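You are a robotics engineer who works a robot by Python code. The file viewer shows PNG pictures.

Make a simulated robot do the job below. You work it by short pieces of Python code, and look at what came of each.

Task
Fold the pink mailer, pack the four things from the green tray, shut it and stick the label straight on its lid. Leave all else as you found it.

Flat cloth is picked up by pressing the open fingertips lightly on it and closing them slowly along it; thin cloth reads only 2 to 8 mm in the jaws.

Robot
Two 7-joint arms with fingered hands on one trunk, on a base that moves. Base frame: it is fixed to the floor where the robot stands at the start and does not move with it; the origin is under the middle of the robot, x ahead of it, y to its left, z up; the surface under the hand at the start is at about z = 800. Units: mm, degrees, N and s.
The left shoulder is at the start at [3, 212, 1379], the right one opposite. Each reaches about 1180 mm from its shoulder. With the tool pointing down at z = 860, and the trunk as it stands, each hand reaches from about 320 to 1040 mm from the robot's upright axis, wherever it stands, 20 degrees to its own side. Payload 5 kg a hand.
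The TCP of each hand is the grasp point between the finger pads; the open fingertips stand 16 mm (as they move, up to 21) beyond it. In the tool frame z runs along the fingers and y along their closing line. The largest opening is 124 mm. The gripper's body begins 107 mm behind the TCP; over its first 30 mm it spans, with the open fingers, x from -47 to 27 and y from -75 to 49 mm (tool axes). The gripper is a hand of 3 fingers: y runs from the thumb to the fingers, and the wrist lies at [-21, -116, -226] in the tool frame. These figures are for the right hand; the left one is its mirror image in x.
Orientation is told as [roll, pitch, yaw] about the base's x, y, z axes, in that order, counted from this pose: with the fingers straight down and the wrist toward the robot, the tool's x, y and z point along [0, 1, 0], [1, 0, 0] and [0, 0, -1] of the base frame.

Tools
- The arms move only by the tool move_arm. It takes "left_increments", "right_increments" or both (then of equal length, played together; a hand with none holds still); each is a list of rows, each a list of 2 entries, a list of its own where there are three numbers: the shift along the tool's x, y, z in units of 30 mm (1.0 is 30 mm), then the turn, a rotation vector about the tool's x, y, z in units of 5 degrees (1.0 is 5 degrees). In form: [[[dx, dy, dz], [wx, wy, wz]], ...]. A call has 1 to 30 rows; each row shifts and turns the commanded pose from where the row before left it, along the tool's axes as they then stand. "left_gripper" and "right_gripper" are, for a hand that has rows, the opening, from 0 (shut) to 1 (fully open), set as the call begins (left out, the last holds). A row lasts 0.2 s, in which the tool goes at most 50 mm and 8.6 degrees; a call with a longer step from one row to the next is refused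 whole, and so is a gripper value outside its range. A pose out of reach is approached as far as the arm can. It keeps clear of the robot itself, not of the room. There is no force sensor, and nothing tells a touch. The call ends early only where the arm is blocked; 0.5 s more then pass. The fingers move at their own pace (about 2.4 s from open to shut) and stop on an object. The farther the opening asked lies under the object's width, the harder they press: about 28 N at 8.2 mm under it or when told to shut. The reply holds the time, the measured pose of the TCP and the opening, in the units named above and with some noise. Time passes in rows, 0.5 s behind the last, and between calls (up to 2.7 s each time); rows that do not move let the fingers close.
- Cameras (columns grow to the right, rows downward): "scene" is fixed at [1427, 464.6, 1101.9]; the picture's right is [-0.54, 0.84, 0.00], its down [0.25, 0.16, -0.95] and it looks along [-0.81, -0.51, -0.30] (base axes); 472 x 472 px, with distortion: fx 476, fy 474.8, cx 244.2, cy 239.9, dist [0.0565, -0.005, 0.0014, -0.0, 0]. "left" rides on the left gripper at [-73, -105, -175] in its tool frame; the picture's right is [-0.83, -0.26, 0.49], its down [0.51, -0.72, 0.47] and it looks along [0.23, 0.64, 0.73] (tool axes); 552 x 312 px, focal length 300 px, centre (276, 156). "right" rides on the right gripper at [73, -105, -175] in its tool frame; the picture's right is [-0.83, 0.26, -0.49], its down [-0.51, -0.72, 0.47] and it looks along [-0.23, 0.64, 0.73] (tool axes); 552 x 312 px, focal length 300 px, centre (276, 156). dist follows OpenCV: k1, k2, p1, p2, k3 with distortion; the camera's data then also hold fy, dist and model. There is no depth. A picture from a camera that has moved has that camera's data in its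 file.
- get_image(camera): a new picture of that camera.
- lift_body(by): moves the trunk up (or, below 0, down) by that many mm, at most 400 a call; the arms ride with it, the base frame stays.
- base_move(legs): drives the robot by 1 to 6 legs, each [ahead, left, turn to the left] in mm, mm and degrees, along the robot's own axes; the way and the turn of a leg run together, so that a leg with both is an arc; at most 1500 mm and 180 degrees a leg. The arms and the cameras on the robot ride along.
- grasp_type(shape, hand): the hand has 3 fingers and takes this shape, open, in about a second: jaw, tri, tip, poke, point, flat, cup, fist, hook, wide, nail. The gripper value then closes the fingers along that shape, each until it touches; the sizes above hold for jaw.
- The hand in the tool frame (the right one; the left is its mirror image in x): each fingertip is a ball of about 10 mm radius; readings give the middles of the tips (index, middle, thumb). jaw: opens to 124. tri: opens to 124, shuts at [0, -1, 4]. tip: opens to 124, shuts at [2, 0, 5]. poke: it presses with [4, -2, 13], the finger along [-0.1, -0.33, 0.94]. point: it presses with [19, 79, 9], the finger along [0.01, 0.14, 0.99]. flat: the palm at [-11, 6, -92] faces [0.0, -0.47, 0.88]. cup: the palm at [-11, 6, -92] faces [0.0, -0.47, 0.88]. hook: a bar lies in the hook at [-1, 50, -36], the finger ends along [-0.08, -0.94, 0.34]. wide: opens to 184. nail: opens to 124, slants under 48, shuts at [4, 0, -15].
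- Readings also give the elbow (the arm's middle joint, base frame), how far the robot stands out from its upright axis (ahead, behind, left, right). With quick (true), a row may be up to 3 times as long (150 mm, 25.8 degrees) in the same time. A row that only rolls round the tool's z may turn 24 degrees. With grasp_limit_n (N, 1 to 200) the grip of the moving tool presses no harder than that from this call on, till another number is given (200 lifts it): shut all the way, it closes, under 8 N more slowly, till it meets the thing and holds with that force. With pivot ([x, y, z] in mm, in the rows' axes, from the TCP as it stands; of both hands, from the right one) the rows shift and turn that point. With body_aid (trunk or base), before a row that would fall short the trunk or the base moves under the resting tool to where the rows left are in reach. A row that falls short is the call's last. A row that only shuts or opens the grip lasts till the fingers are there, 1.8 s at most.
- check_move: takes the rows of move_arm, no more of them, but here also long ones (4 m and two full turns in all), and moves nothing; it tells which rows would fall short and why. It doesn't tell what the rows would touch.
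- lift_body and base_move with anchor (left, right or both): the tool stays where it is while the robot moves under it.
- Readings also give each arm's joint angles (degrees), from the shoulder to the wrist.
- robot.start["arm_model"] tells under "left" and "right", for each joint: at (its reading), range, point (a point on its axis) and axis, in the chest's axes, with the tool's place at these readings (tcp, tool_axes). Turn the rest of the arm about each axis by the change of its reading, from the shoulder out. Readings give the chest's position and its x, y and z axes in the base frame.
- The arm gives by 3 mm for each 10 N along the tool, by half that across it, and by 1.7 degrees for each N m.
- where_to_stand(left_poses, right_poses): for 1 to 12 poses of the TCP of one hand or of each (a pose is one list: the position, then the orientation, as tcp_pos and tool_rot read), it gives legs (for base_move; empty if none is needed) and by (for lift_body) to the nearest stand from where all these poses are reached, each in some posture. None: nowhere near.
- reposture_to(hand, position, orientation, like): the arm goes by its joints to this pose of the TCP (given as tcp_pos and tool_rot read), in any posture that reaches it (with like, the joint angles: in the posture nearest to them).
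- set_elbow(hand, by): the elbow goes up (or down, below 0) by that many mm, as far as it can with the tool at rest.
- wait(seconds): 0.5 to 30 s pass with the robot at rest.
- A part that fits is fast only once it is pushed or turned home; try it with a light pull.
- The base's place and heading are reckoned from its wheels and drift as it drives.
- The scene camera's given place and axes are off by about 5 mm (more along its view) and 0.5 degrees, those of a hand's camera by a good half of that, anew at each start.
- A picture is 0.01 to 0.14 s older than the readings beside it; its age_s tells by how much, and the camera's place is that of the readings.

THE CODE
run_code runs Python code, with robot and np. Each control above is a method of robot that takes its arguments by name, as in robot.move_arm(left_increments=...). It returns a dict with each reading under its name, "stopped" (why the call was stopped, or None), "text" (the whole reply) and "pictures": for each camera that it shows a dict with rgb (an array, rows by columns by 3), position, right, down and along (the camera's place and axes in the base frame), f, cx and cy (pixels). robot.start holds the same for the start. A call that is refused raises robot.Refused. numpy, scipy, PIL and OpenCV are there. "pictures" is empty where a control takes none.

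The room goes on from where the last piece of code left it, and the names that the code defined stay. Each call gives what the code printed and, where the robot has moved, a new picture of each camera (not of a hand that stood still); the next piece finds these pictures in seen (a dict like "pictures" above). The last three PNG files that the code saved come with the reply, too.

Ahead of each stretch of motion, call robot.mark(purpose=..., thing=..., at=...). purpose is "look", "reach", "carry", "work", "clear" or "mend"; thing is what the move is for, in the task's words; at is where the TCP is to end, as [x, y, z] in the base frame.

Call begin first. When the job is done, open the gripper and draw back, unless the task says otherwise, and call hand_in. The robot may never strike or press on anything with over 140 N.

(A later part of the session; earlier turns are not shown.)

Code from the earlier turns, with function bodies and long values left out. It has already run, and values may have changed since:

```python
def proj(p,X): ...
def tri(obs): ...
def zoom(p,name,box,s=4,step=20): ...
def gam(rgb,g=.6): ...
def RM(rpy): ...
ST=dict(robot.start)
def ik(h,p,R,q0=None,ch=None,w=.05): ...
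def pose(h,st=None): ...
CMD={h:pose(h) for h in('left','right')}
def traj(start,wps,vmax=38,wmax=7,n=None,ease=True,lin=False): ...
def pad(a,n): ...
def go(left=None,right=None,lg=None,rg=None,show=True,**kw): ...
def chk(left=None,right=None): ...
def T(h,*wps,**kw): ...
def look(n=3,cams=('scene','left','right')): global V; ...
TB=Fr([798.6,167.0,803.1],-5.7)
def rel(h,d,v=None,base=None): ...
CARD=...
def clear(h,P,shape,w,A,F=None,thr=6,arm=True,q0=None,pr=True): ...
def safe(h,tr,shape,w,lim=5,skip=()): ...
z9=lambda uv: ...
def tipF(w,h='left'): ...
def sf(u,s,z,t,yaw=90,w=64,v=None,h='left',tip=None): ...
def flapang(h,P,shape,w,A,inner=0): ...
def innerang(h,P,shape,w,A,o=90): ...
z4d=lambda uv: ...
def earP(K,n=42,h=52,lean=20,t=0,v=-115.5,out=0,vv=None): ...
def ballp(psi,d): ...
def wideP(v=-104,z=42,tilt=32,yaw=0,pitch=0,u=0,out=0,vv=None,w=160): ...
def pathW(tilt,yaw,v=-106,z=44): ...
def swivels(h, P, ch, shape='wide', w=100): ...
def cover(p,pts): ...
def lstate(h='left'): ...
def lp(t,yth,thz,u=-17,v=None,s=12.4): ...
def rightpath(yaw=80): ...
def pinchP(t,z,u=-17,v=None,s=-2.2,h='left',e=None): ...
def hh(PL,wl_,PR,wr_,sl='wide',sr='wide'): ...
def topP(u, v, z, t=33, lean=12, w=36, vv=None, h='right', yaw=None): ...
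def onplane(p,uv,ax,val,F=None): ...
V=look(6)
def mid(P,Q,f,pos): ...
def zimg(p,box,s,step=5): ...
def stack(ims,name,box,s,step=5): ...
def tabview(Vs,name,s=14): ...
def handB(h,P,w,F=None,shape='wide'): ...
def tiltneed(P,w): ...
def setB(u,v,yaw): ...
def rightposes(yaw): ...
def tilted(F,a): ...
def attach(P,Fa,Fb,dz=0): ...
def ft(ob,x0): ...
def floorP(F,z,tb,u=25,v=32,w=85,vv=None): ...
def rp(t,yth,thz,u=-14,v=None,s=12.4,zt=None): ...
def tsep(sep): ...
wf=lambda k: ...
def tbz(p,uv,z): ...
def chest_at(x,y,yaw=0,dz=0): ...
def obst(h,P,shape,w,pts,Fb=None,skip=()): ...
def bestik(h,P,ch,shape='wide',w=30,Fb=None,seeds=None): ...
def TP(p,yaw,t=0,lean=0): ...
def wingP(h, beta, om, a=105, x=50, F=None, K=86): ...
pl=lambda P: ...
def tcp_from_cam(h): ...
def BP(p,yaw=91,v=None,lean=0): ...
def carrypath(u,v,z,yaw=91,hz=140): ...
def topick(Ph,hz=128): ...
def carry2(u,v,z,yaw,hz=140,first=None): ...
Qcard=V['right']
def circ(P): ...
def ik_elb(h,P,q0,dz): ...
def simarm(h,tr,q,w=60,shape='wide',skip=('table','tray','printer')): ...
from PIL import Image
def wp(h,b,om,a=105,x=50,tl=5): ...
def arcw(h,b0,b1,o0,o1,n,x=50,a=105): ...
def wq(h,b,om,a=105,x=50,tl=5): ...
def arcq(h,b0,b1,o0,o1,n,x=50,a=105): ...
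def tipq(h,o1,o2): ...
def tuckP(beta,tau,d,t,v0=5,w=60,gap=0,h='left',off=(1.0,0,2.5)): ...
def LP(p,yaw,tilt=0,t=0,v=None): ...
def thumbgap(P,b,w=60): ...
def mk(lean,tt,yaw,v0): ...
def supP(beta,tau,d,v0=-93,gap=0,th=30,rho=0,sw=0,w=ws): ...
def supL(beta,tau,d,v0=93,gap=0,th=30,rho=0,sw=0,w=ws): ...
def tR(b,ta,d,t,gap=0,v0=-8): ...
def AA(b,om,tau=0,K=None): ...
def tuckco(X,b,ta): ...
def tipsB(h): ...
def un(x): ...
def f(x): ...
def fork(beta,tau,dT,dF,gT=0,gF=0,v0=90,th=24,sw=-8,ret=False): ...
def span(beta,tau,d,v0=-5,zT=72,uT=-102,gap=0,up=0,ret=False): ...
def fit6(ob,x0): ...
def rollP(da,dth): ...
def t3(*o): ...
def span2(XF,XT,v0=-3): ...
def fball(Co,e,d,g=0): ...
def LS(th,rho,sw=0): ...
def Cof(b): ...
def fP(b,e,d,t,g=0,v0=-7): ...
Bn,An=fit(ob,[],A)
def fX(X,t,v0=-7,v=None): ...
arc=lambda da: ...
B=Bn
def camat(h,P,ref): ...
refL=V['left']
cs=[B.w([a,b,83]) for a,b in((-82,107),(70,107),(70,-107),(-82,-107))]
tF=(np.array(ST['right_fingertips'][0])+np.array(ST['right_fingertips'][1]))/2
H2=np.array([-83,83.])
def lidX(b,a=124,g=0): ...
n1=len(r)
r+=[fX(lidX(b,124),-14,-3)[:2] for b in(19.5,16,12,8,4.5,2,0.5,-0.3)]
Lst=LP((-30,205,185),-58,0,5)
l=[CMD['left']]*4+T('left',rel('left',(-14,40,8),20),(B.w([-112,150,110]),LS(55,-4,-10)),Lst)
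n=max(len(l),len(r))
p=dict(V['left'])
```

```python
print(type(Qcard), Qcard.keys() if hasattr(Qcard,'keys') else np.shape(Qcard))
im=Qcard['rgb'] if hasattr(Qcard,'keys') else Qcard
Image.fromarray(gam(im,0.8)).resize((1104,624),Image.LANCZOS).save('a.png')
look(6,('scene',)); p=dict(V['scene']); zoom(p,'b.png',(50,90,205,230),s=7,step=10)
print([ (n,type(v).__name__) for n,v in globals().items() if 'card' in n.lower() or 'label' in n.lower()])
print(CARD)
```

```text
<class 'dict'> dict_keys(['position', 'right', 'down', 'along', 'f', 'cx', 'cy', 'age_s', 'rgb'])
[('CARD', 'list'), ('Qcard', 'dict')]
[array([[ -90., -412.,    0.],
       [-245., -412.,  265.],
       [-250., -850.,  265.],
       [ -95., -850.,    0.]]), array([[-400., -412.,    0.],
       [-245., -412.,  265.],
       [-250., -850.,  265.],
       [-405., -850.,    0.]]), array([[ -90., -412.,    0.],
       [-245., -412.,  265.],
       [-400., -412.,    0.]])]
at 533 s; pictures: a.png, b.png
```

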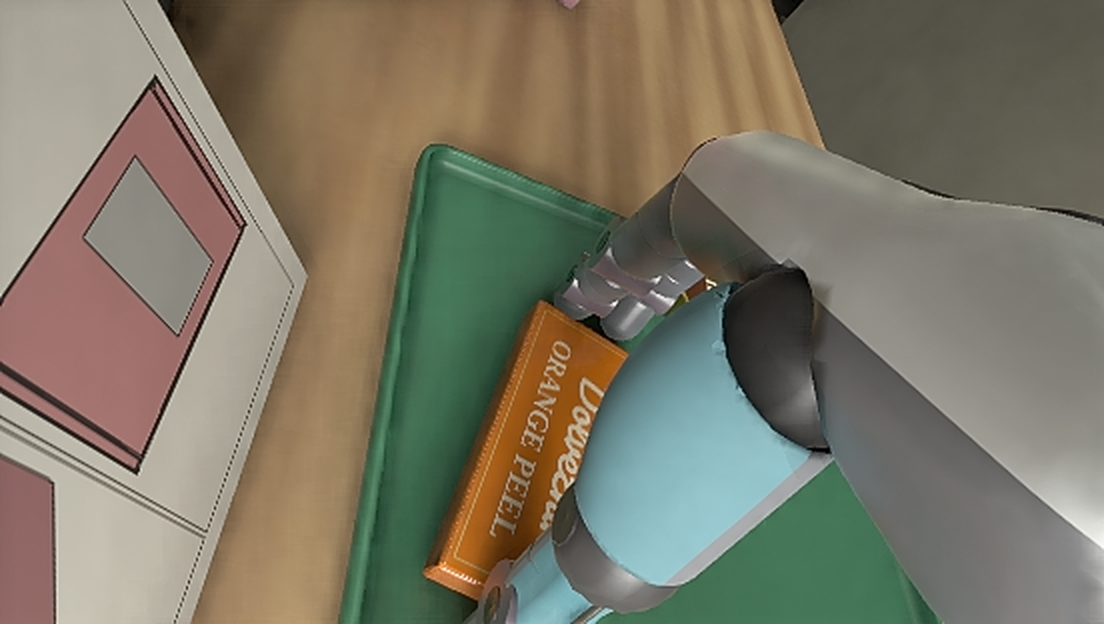

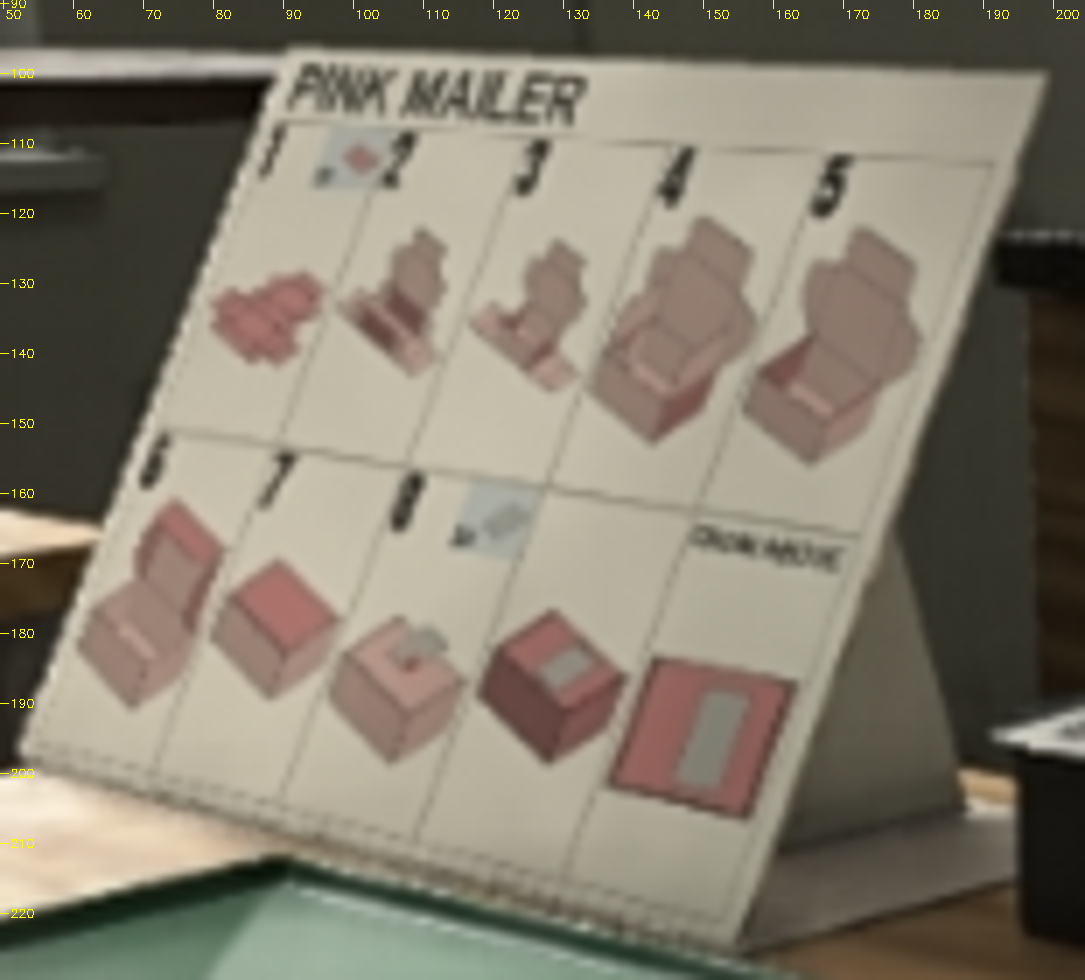

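```python
print(TB.l(B.c),B.yaw-TB.yaw)
q0=np.array(ST['right_joint angles'])
def camarm(h,P,pts):
    c=P[0]+P[1]@np.array([78 if h=='right' else -78,-115,-188]); fa=np.linspace(pts[3],pts[5],30); return round(float(np.linalg.norm(fa-c,axis=1).min()))
for t in(-55,-65,-72,-80):
    Pa=TP((-127,-305,72),0,t); Pb=(B.w([40,19,108]),B.R@RM([0,-t,0]))
    for nm_,P in(('pick',Pa),('place',Pb)):
        tr=traj(CMD['right'],[(P[0]+[0,0,60],P[1]),P]); q=q0
        for X in tr: q,e,pts=ik('right',X[0],X[1],q)
        q2=ik_elb('right',P,q,150); q2,e2,pts2=ik('right',P[0],P[1],q2)
        print(t,nm_,np.round(q).astype(int),round(e),np.round(TB.l(pts[3])),obst('right',P,'wide',30,pts,skip=('printer',)),camarm('right',P,pts),'|',np.round(q2).astype(int),round(e2),int(TB.l(pts2[3])[2]),obst('right',P,'wide',30,pts2,skip=('printer',)),camarm('right',P,pts2))
```

```text
[-59.3 -39.6   0. ] 6.824154193823103
-55 pick [  80   42 -101   90   93  -79   53] 0 [-257. -652.  465.] (28, 'tray', 'm1') 106 | [ 105   29 -142   90  120  -54   45] 0 614 (28, 'tray', 'm1') 106
-55 place [ 80   3 -92  48  92 -90  44] 0 [-193. -340.  438.] (76, 'table', 'i1') 106 | [  99   -8 -146   48  148  -69   32] 0 569 (76, 'table', 'i1') 106
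-65 pick [  78   38 -100   81  100  -86   47] 0 [-247. -626.  448.] (19, 'tray', 'm1') 106 | [ 103   25 -144   81  134  -62   35] 0 597 (19, 'tray', 'm1') 106
-65 place [ 78  -6 -91  27  96 -98  33] 0 [-211. -267.  431.] (64, 'table', 'i1') 106 | [  90  -12 -146   27  152  -87   25] 0 493 (64, 'table', 'i1') 106
-72 pick [ 77  35 -99  75 105 -91  44] 0 [-240. -605.  434.] (15, 'tray', 'm1') 106 | [ 100   22 -146   75  141  -69   29] 0 579 (15, 'tray', 'm1') 106
-72 place [  78  -14  -91    9   97 -103   23] 10 [-235. -203.  431.] (57, 'table', 'i1') 109 | [  73  -18   -9    9   12 -108   20] 10 431 (57, 'table', 'i1') 109
-80 pick [ 75  32 -99  67 109 -98  40] 0 [-234. -579.  418.] (12, 'tray', 'm1') 106 | [  96   19 -146   67  146  -78   25] 0 549 (12, 'tray', 'm1') 106
-80 place [  77  -13  -90    9   99 -106   24] 30 [-234. -208.  426.] (49, 'table', 'i1') 120 | [  73  -17   -9    9   15 -111   21] 30 426 (49, 'table', 'i1') 120
at 533 s; pictures: none, as the robot has not moved
```

```python
Pa=TP((-84,-305,74),0,-70)
r=T('right',rel('right',(0,0,14),12),LP((-25,-50,155),-2,0,-24),TP((-45,-220,140),0,-50),TP((-66,-296,92),0,-67),Pa+(15,))
print(len(r)); simarm('right',r,np.array(ST['right_joint angles']),w=60,skip=())
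Ac=AA(0,89,85,86)
def wk(k): return max(30,170-15*max(0,k-1))
for k,P in enumerate(r[1:]): clear('right',P,'wide',wk(k),Ac,thr=10,arm=False)
safe('right',r,'wide',wk,lim=6)
robot.mark(purpose='reach',thing='label on the printer',at=Pa[0].tolist())
go(right=r,rg=30/184)
look(4)
p=dict(V['scene']); p['rgb']=gam(p['rgb'],0.7); zoom(p,'a.png',(150,150,400,310),s=4,step=10)
p=dict(V['right']); p['rgb']=gam(p['rgb'],0.8); zoom(p,'b.png',(130,60,430,312),s=3,step=10)
```

```text
13
right worst 12 ((8, 'tray', 'm1'), 0, 426, [76, 32, -95, 67, 102, -94, 40]) max e 0 q6 -94 end (426, [76, 32, -95, 67, 102, -94, 40])
    
    
    
    
oR:i3 10 | iR:i3 10    
    
    
    
    
    
    
    
right {'label': (15, 't3', 12), 'tray': (10, 'm1', 12)} q [76, 32, -95, 67, 102, -94, 40]
t 537.0 stopped None
left B [-27.7 207.2 187.6] rpy [  0.3  -5.3 -58. ] w 22.4 elb [-476.6  536.8  345.4] err [2.3 2.2 2.6]
right B [ -56.2 -262.2   74.4] rpy [ 0.3 69.8 -6.8] w 30.0 elb [-240.2 -522.3  429.2] err [-0.2 -1.5  0.4]
at 537 s; pictures: scene, right, a.png, b.png
```

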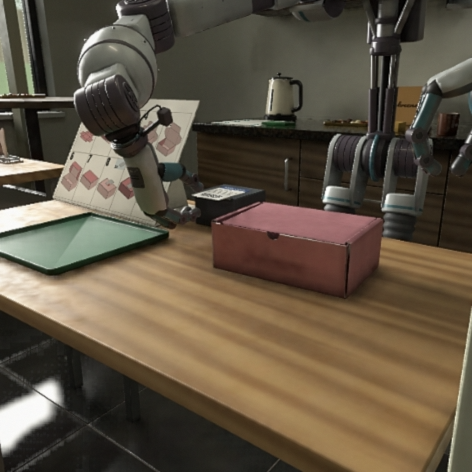

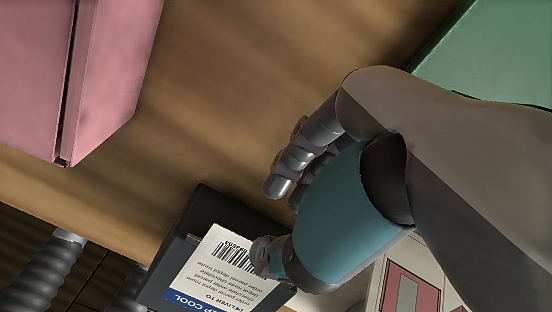

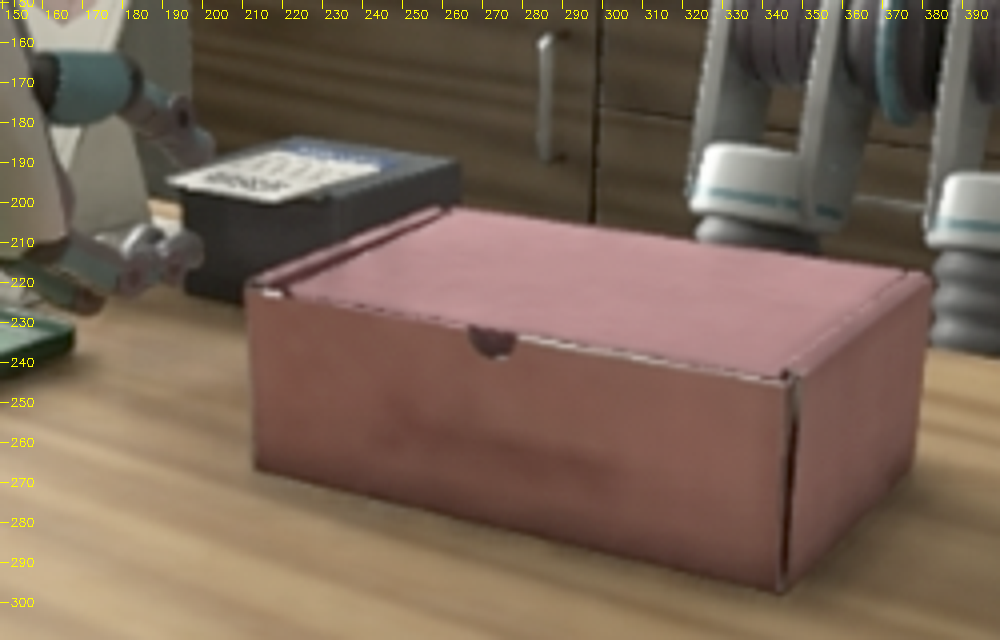

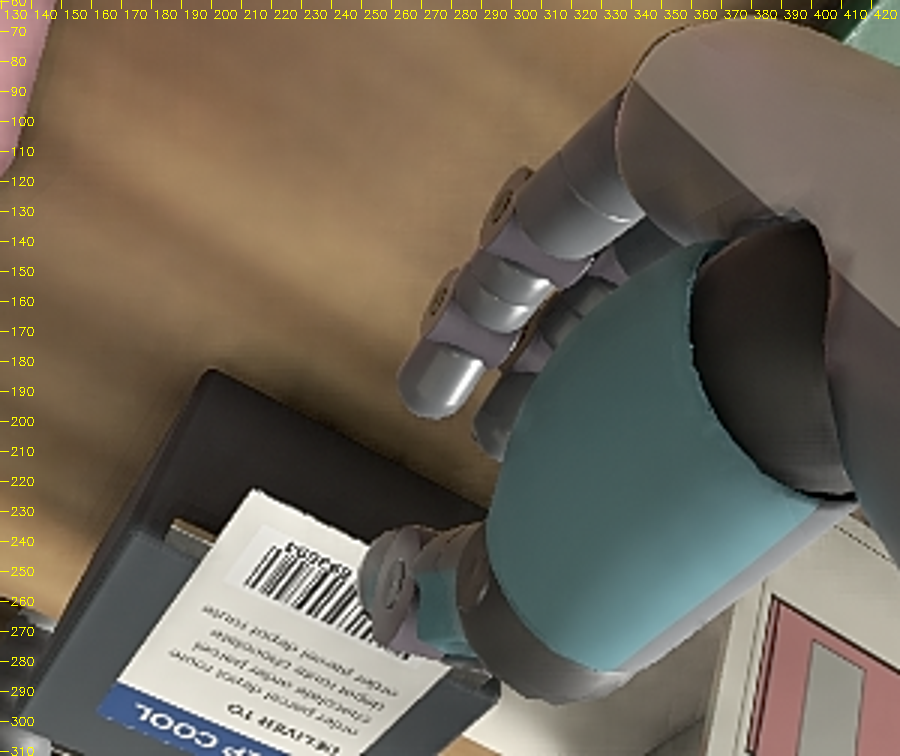

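```python
p=dict(V['scene']); p['rgb']=gam(p['rgb'],0.7); zoom(p,'a.png',(180,175,275,215),s=11,step=5)
p=dict(V['right']); p['rgb']=gam(p['rgb'],0.8); zoom(p,'b.png',(150,205,310,312),s=6,step=10)
p=dict(V['left']); p['rgb']=gam(p['rgb'],0.8); Image.fromarray(p['rgb']).resize((1104,624),Image.LANCZOS).save('c.png')
```

```text
at 537 s; pictures: a.png, b.png, c.png
```

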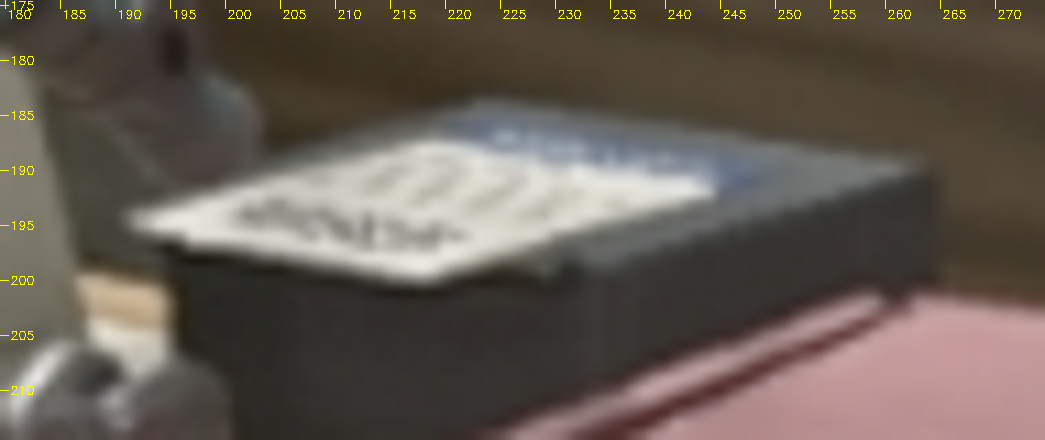

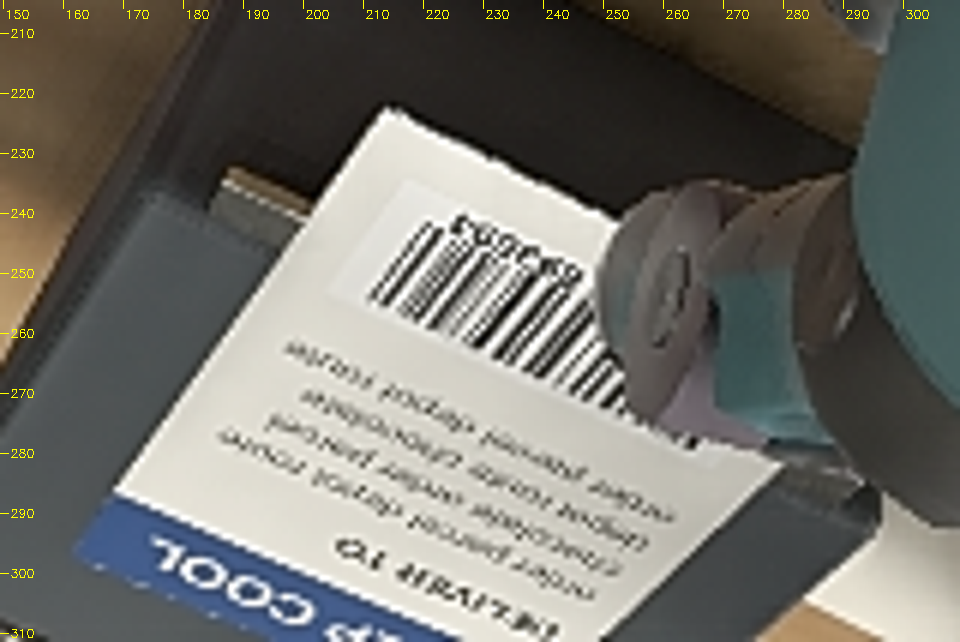

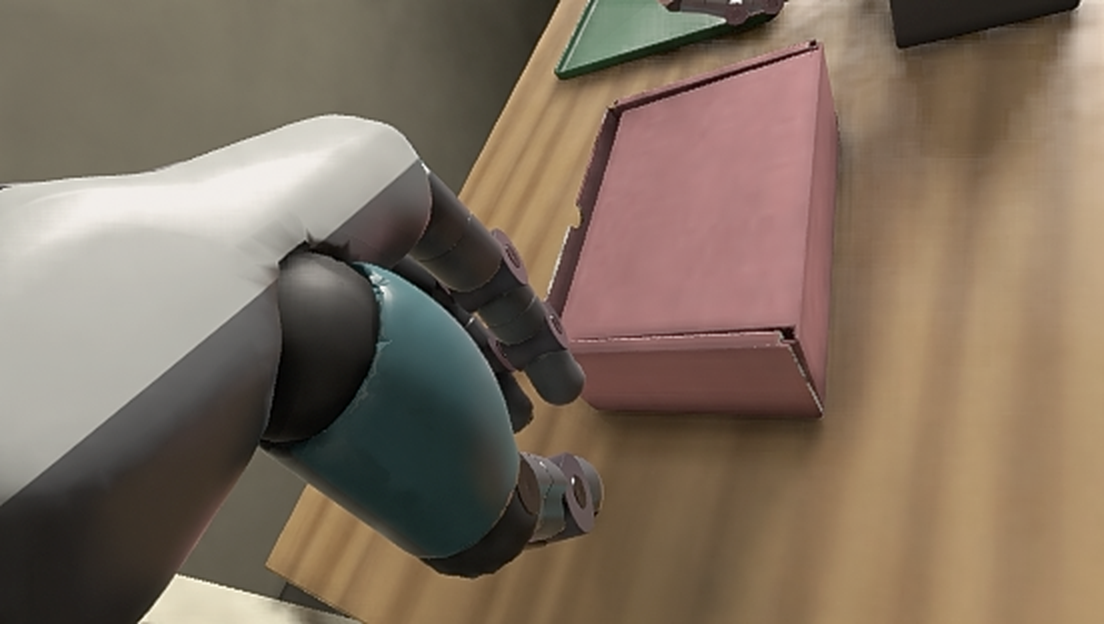

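```python
VL=V
def tT(*o):
    X,e=tri(list(o)); return TB.l(X),np.round(e,1)
print('FL',tT((V['right'],(213.8,221.8)),(V['scene'],(218.5,200))))
print('blueL',tT((V['right'],(168.3,286.5)),(V['scene'],(245,191.7))))
for z in(72,74):
    print(z)
    for nm_,uv in(('FL',(213.8,221.8)),('front',(252.5,241)),('RL',(161.5,296.5)),('rear',(195,310.5)),('right edge',(280.5,281.5)),('right edge',(250,311)),('lipL',(186.5,234)),('lipR',(293,283)),('bodyL',(174,236.5))): print(nm_,tbz(V['right'],uv,z))
    print('FR scene',tbz(V['scene'],(190.5,194.7),z))
print([TB.l(B.w(X)) for X in tipsB('right')])
```

```text
FL (array([-121.3, -269.9,   70.4]), array([2.1, 0.7]))
blueL (array([-213.7, -272.2,   72.3]), array([1. , 0.3]))
72
FL [-117.9 -270.2   72. ]
front [-117.3 -303.3   72. ]
RL [-230.9 -273.1   72. ]
rear [-230.3 -307.1   72. ]
right edge [-143.7 -346.5   72. ]
right edge [-196.8 -347.9   72. ]
lipL [-142.3 -258.8   72. ]
lipR [-138.7 -355.8   72. ]
bodyL [-151.  -251.9   72. ]
FR scene [-119.9 -346.8   72. ]
74
FL [-115.8 -269.7   74. ]
front [-115.2 -302.5   74. ]
RL [-227.5 -272.6   74. ]
rear [-226.9 -306.2   74. ]
right edge [-141.4 -345.2   74. ]
right edge [-193.8 -346.5   74. ]
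lipL [-140.  -258.5   74. ]
lipR [-136.5 -354.3   74. ]
bodyL [-148.5 -251.7   74. ]
FR scene [-113.5 -340.4   74. ]
[array([ -80.1, -297.2,   50.6]), array([ -80.3, -321.3,   50.2]), array([ -95.4, -305.9,   97. ])]
at 537 s; pictures: none, as the robot has not moved
```

```python
Pg=TP((-127.5,-305.5,72.6),1.4,-72)
r=T('right',TP((-112,-305.5,72.8),1.4,-72)+(16,),Pg+(8,))
robot.mark(purpose='reach',thing='label on the printer',at=Pg[0].tolist())
go(right=r,show=False)
print([TB.l(B.w(X)) for X in tipsB('right')])
go(right=[Pg]*5,rg=0,grasp_limit_n=12)
print([TB.l(B.w(X)) for X in tipsB('right')],ST['right_fingertips'])
look(2,('scene','right'))
p=dict(V['scene']); p['rgb']=gam(p['rgb'],0.7); zoom(p,'a.png',(160,160,275,235),s=8,step=5)
p=dict(V['right']); p['rgb']=gam(p['rgb'],0.8); zoom(p,'b.png',(150,140,350,312),s=5,step=10)
```

```text
[array([-125. , -296.2,   46.8]), array([-124.4, -320.3,   46.5]), array([-138.3, -305.2,   93.8])]
t 541.2 stopped None
left B [-27.9 207.2 187.6] rpy [  0.3  -5.3 -58. ] w 22.4 elb [-476.9  532.   341.7] err [2.1 2.2 2.6]
right B [-100.  -255.8   71.1] rpy [-0.1 71.8 -5.5] w 0.2 elb [-250.2 -540.7  423.5] err [-0.7  0.1 -1.5]
[array([-131.7, -296.5,   65.8]), array([-130.1, -322.2,   65.1]), array([-135.1, -306.1,   81.5])] [[9.0, 4.0, 4.8], [-16.7, 5.0, 4.1], [-0.5, -12.0, 3.3]]
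at 541 s; pictures: scene, right, a.png, b.png
```

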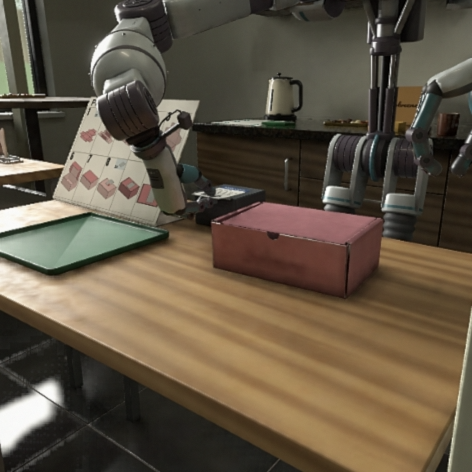

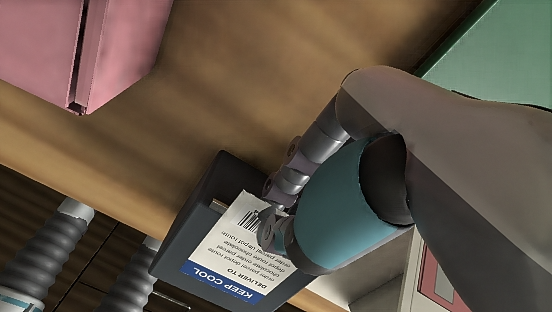

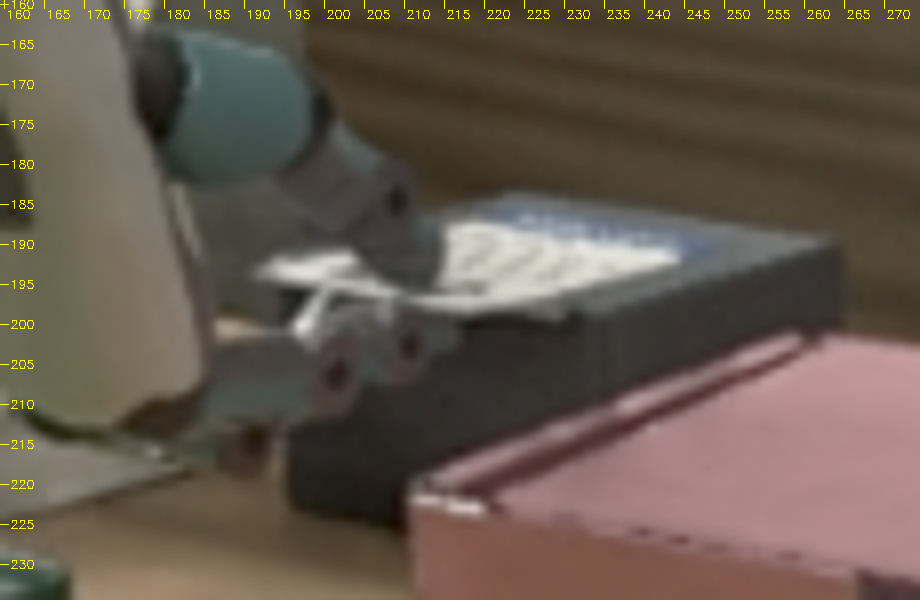

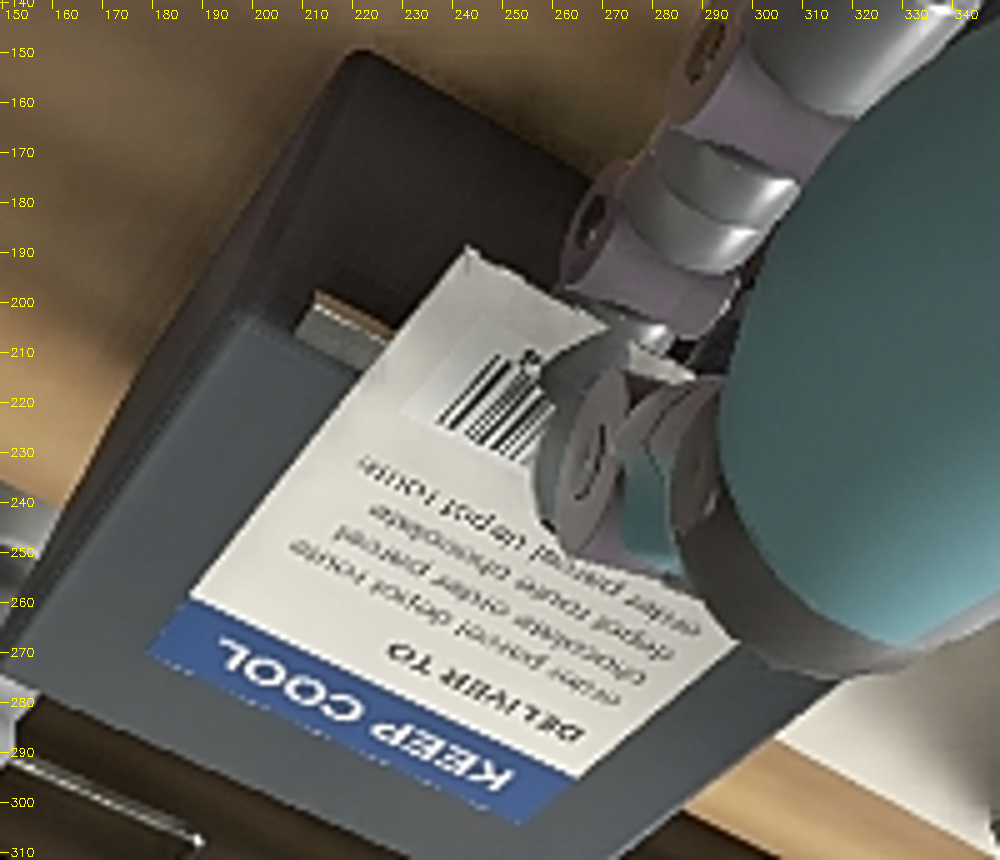

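```python
P=TP((-97,-304.8,84),1.4,-72)
robot.mark(purpose='carry',thing='label',at=P[0].tolist())
go(right=T('right',P+(10,)))
print(ST['right_fingertips'])
look(2,('scene','right'))
p=dict(V['scene']); p['rgb']=gam(p['rgb'],0.7); zoom(p,'a.png',(150,155,275,235),s=8,step=5)
p=dict(V['right']); p['rgb']=gam(p['rgb'],0.8); zoom(p,'b.png',(130,140,350,312),s=5,step=10)
```

```text
t 542.7 stopped None
left B [-27.3 207.1 187.4] rpy [  0.3  -5.2 -58. ] w 22.4 elb [-476.9  532.   341.7] err [2.7 2.1 2.4]
right B [ -68.8 -259.5   81.2] rpy [ 0.  71.8 -5.4] w 0.2 elb [-237.4 -522.5  430.3] err [ 0.2 -0.6 -2.8]
[[9.0, 4.0, 4.8], [-16.7, 5.0, 4.1], [0.6, -11.3, 2.0]]
at 543 s; pictures: scene, right, a.png, b.png
```

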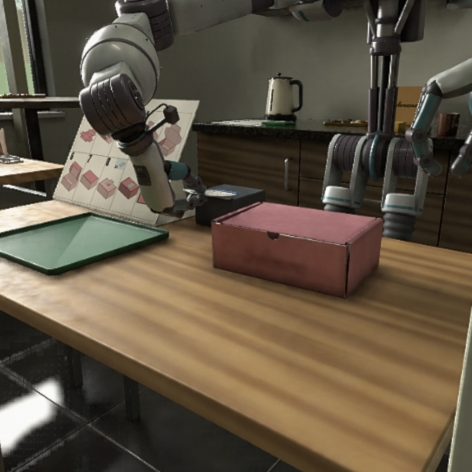

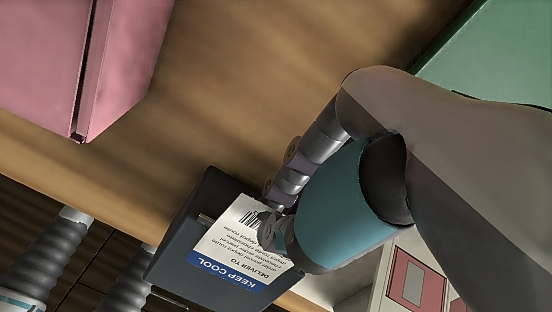

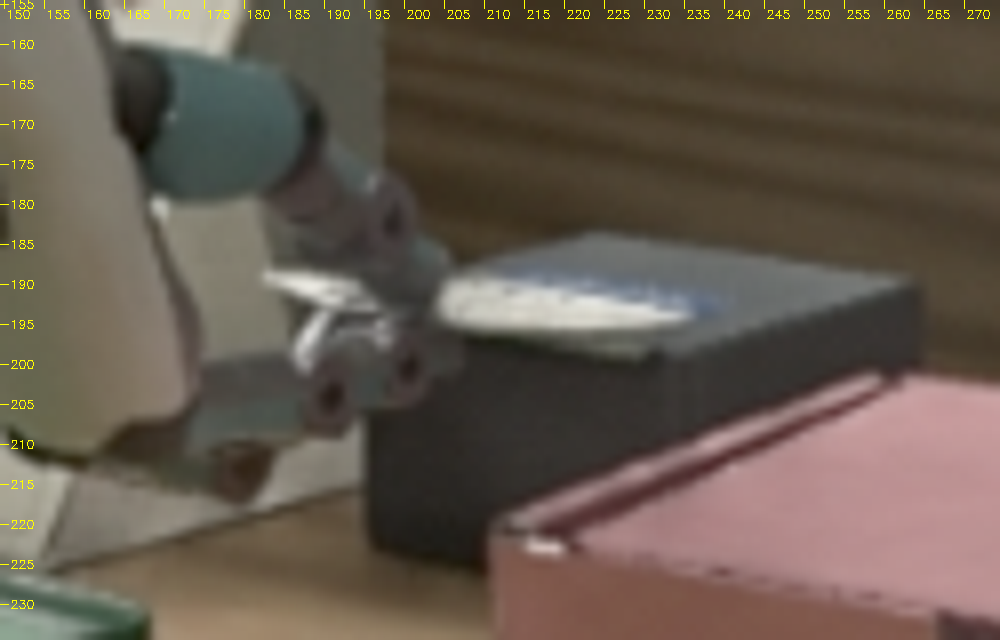

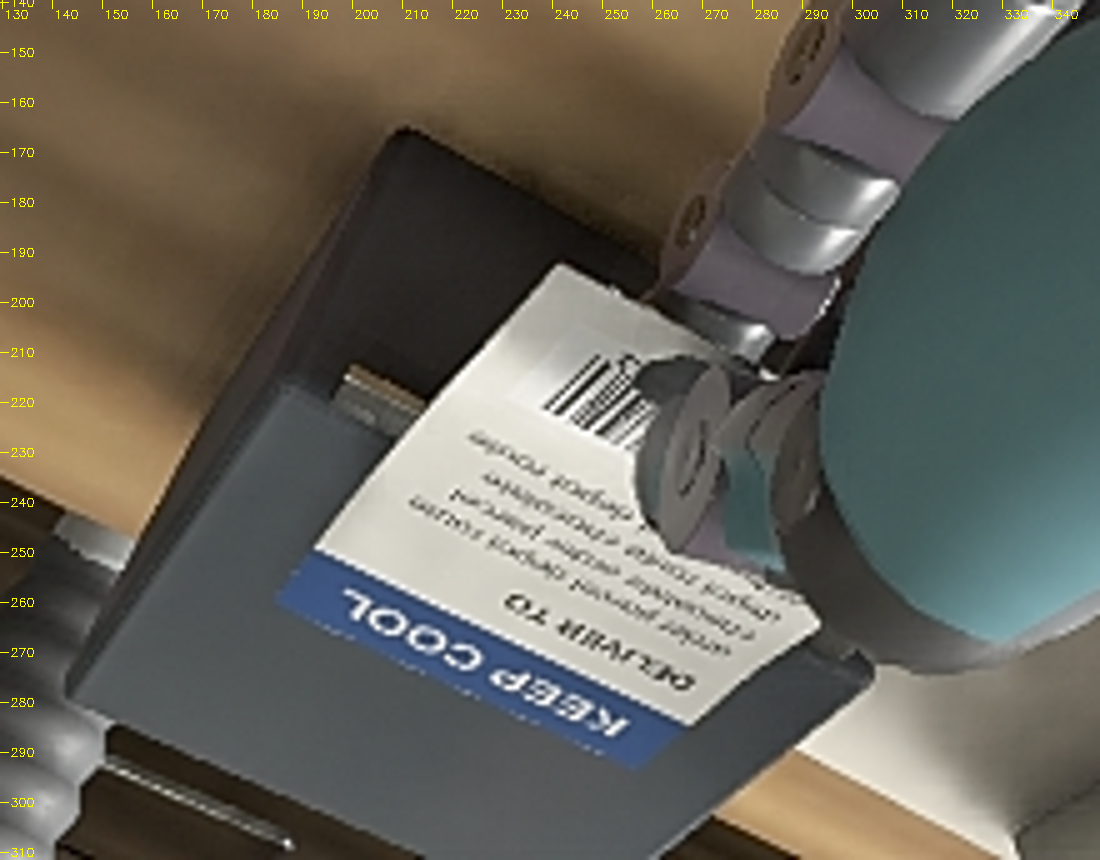

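```python
Ph=LP((28,15,200),0,0,-62)
r=T('right',TP((-75,-304,112),1.4,-71)+(18,),TP((-62,-296,175),2,-69)+(26,),LP((0,-170,208),-3,0,-66,34),Ph[:2]+(30,))
print(len(r)); simarm('right',r,np.array(ST['right_joint angles']),w=2,skip=('printer',)); print(hh(CMD['left'],22,r[-1],2)); chk(right=r)
```

```text
15
right worst 0 ((35, 'tray', 'm1'), 0, 436, [77, 33, -97, 68, 104, -95, 40]) max e 0 q6 -100 end (489, [86, 4, -94, 50, 103, -97, 45])
(123, np.str_('i1'), np.str_('t3'))
every row is in reach
right fingertips at the last pose, as now bent (base frame): [[761.0, 158.0, 996.0], [763.0, 133.0, 996.0], [756.0, 149.0, 1010.0]]
at 543 s; pictures: scene
```

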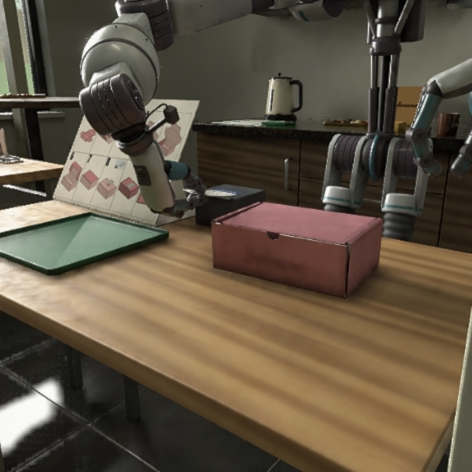

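```python
robot.mark(purpose='carry',thing='label',at=Ph[0].tolist())
go(right=r+[r[-1]])
print(ST['right_fingertips'])
look(4)
p=dict(V['scene']); p['rgb']=gam(p['rgb'],0.7); zoom(p,'a.png',(200,100,400,310),s=5,step=10)
p=dict(V['right']); p['rgb']=gam(p['rgb'],0.8); zoom(p,'b.png',(100,60,400,312),s=4,step=10)
p=dict(V['left']); p['rgb']=gam(p['rgb'],0.8); zoom(p,'c.png',(240,0,460,210),s=5,step=10)
```

```text
t 546.6 stopped None
left B [-27.6 207.5 187.7] rpy [  0.3  -5.3 -58. ] w 22.4 elb [-474.9  532.   345.2] err [2.4 2.5 2.7]
right B [ 28.   16.1 198.8] rpy [-0.  61.8 -0.1] w 0.2 elb [-157.9 -293.2  482. ] err [ 0.   1.1 -1.2]
[[9.0, 4.0, 4.8], [-16.7, 5.0, 4.1], [0.6, -11.3, 2.0]]
at 547 s; pictures: scene, right, a.png, b.png, c.png
```

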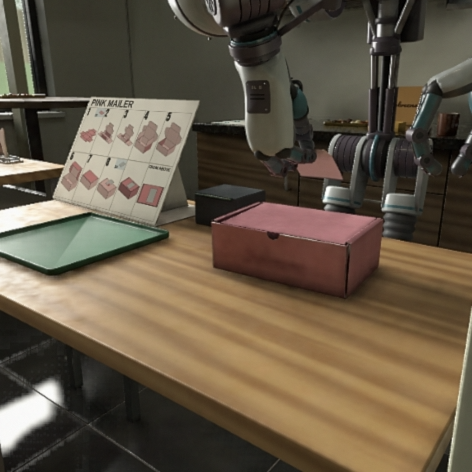

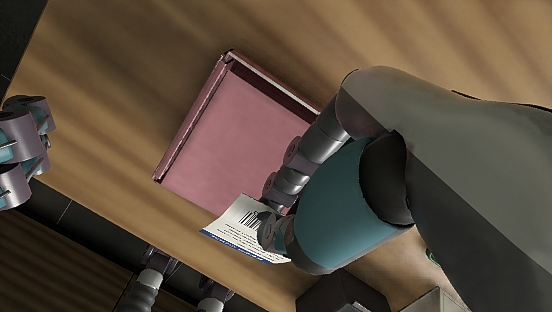

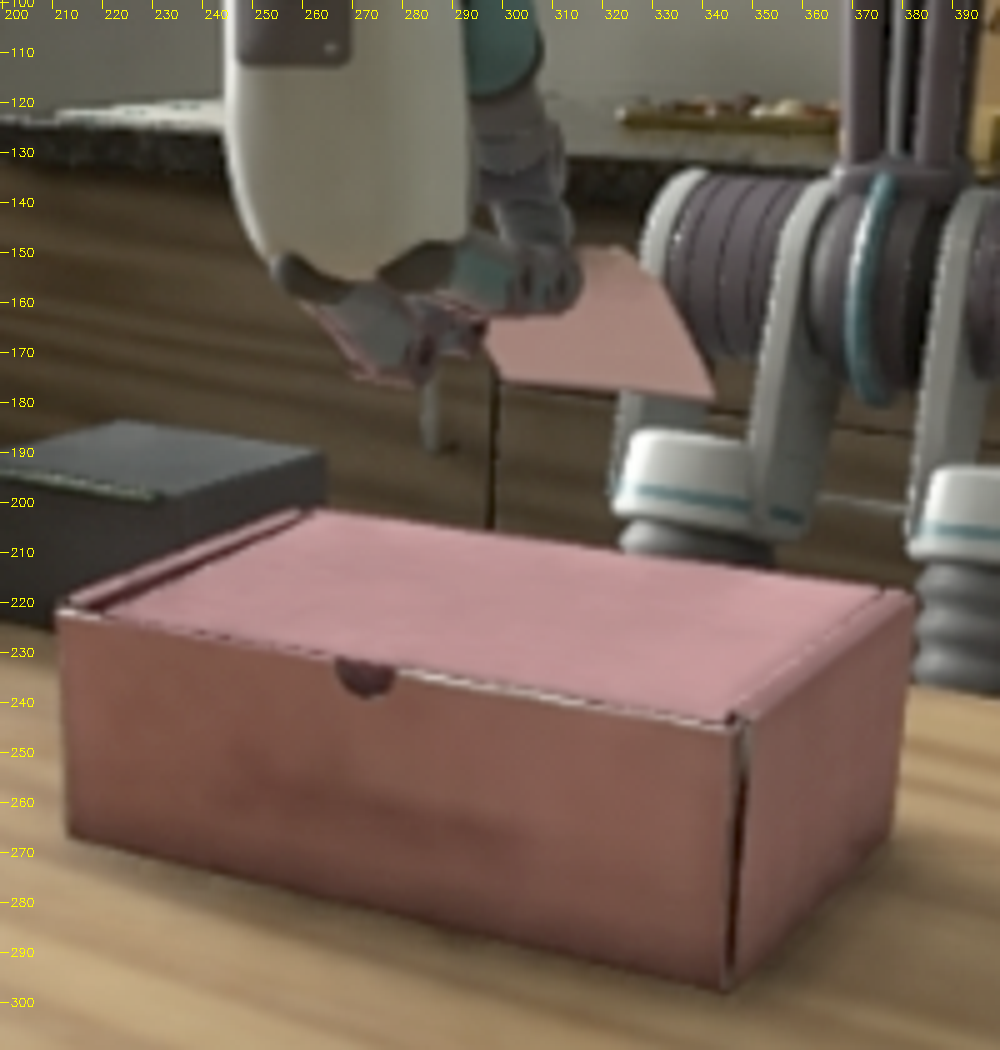

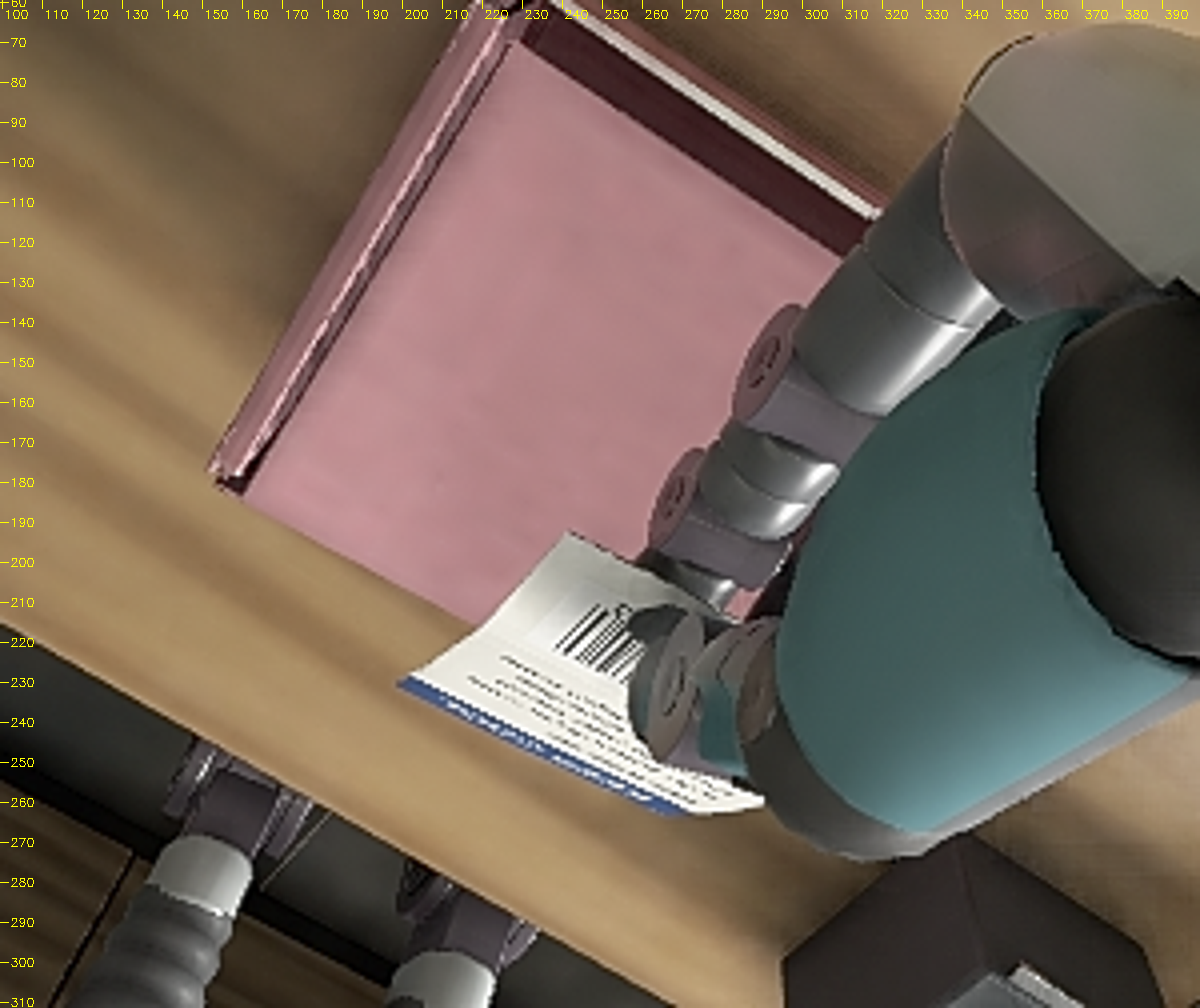

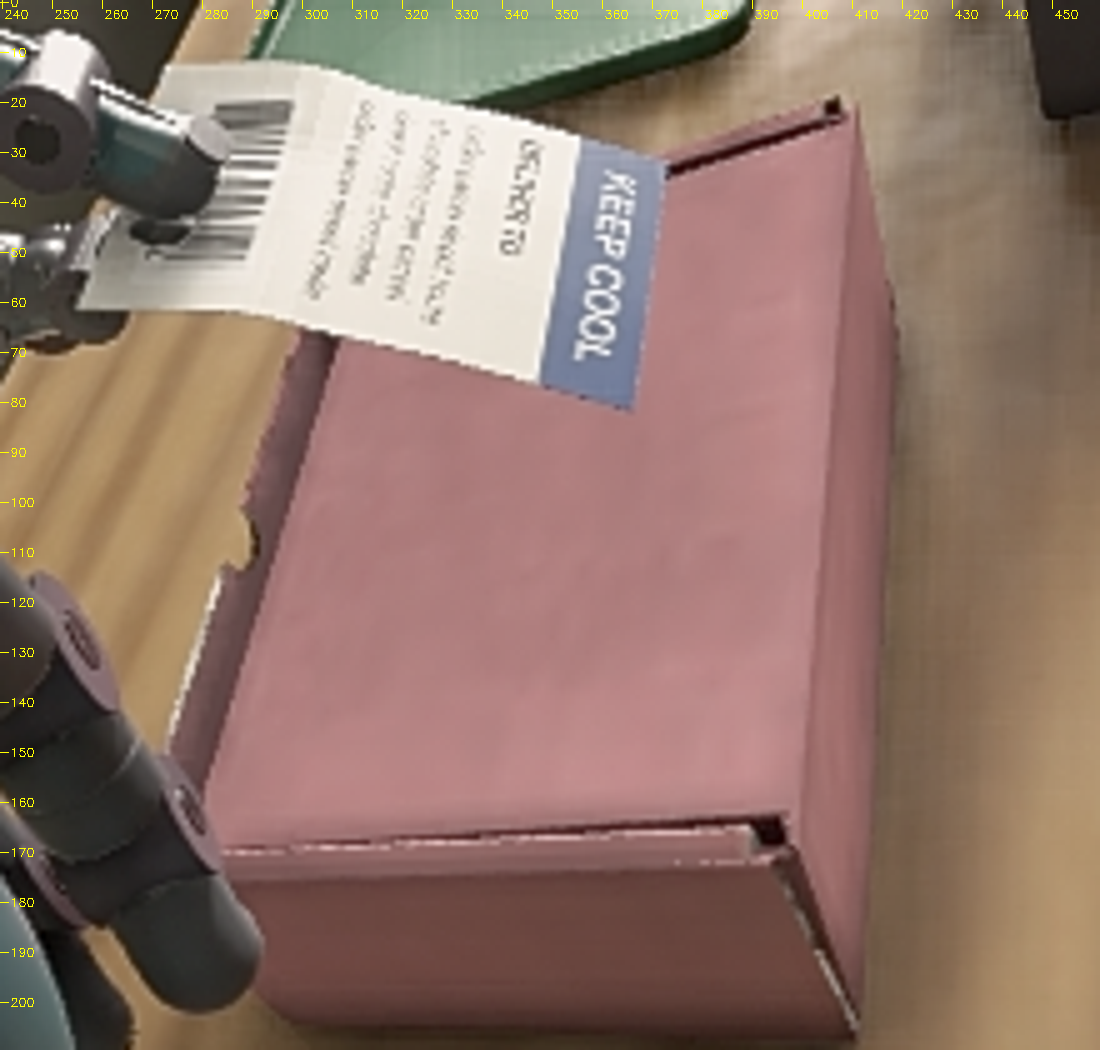

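```python
VH=V; L_,R_,S_=V['left'],V['right'],V['scene']
def tB(*o):
    X,e=tri(list(o)); print(np.round(B.l(X),1),np.round(e,1)); return B.l(X)
print('label'); RL=tB((L_,(366,81.3)),(S_,(342.5,179)),(R_,(198.5,230.3))); RR=tB((L_,(373,32.3)),(S_,(299.5,175.3)),(R_,(267,263.3)))
FL=tB((L_,(255.3,61.3)),(R_,(241.8,192.5))); KL=tB((L_,(288,62)),(R_,(219,217)))
print('width',np.linalg.norm(RL-RR),'rear edge angle',np.degrees(np.arctan2(-(RL-RR)[0],(RL-RR)[1])),'roll',np.degrees(np.arcsin((RL-RR)[2]/76)),'side angle',np.degrees(np.arctan2((FL-RL)[1],(FL-RL)[0])),'len',np.linalg.norm(FL-KL),np.linalg.norm(KL-RL))
print('lid'); a=tB((L_,(397,162.5)),(R_,(160,183.5)),(S_,(374.5,217.3))); b=tB((R_,(227.5,69)),(S_,(343.5,243)))
print('on plane, left cam')
for uv in((397,162.5),(407.5,24),(280.8,158),(304,75),(330,167.3),(280.5,169.5),(374,35.5),(404,100)): print(uv,onplane(L_,uv,2,82.5,B))
print('right cam')
for uv in((160,183.5),(227.5,69),(309.5,124),(219,215.5)): print(uv,onplane(R_,uv,2,82.5,B))
print('scene')
for uv in((374.5,217.3),(261,201.7),(221,222.5),(343.5,243)): print(uv,onplane(S_,uv,2,82.5,B))
```

```text
label
[-60.2  50.1 145.9] [0.1 1.4 2.5]
[-58.8 -26.8 144.8] [1.  0.7 1.7]
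[ 34.8  49.3 205.5] [0.9 1.4]
[  1.3  50.2 194.1] [1.2 1.6]
width 76.98419446916618 rear edge angle 1.0115872841360156 roll 0.7719641386427981 side angle -0.4720971698767272 len 35.352642112398705 78.16350238187242
lid
[-77.7 105.2  83.1] [0.8 1.7 0.8]
[ 70.4 104.6  79.3] [2.7 1.8]
on plane, left cam
(397, 162.5) [-77.3 105.7  82.5]
(407.5, 24) [ -78.  -110.4   82.5]
(280.8, 158) [68.  88.  82.5]
(304, 75) [ 69.4 -63.   82.5]
(330, 167.3) [ -5.  106.6  82.5]
(280.5, 169.5) [ 63.2 105.5  82.5]
(374, 35.5) [ -33.7 -107.7   82.5]
(404, 100) [-80.   24.1  82.5]
right cam
(160, 183.5) [-77.9 103.4  82.5]
(227.5, 69) [ 72.  102.1  82.5]
(309.5, 124) [70.8  5.1 82.5]
(219, 215.5) [-79.3  27.4  82.5]
scene
(374.5, 217.3) [-82.4 105.   82.5]
(261, 201.7) [ -81.4 -115.1   82.5]
(221, 222.5) [ 80.9 -97.9  82.5]
(343.5, 243) [ 77.9 109.8  82.5]
at 547 s; pictures: none, as the robot has not moved
```

```python
p0=B.l(CMD['right'][0]); print(p0)
def LB(du,z,t=-62,v=None): return LP((p0[0]+du,p0[1]+5,z),-0.4,0,t,v)
# rear edge 54.6 below the commanded TCP; lid at z=82.7 there
r=T('right',LB(-1,152,v=22),LB(-1,139,v=7),LB(1.3,133,v=4))
print(len(r)); chk(right=r)
robot.mark(purpose='carry',thing='label',at=r[-1][0].tolist())
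go(right=r)
look(3)
p=dict(V['scene']); p['rgb']=gam(p['rgb'],0.7); zoom(p,'a.png',(240,160,400,260),s=6,step=10)
p=dict(V['right']); p['rgb']=gam(p['rgb'],0.8); zoom(p,'b.png',(100,60,400,312),s=4,step=10)
p=dict(V['left']); p['rgb']=gam(p['rgb'],0.8); zoom(p,'c.png',(240,0,460,210),s=5,step=10)
```

```text
[ 28.  15. 200.]
7
every row is in reach
right fingertips at the last pose, as now bent (base frame): [[762.0, 163.0, 929.0], [764.0, 138.0, 929.0], [757.0, 154.0, 944.0]]
t 548.4 stopped None
left B [-27.6 207.5 187.7] rpy [  0.3  -5.2 -58. ] w 22.4 elb [-474.9  532.   345.2] err [2.4 2.5 2.7]
right B [ 31.5  20.9 133.9] rpy [-0.  61.8 -0.1] w 0.2 elb [-166.6 -264.8  452.9] err [2.2 0.9 0.9]
at 548 s; pictures: scene, right, a.png, b.png, c.png
```

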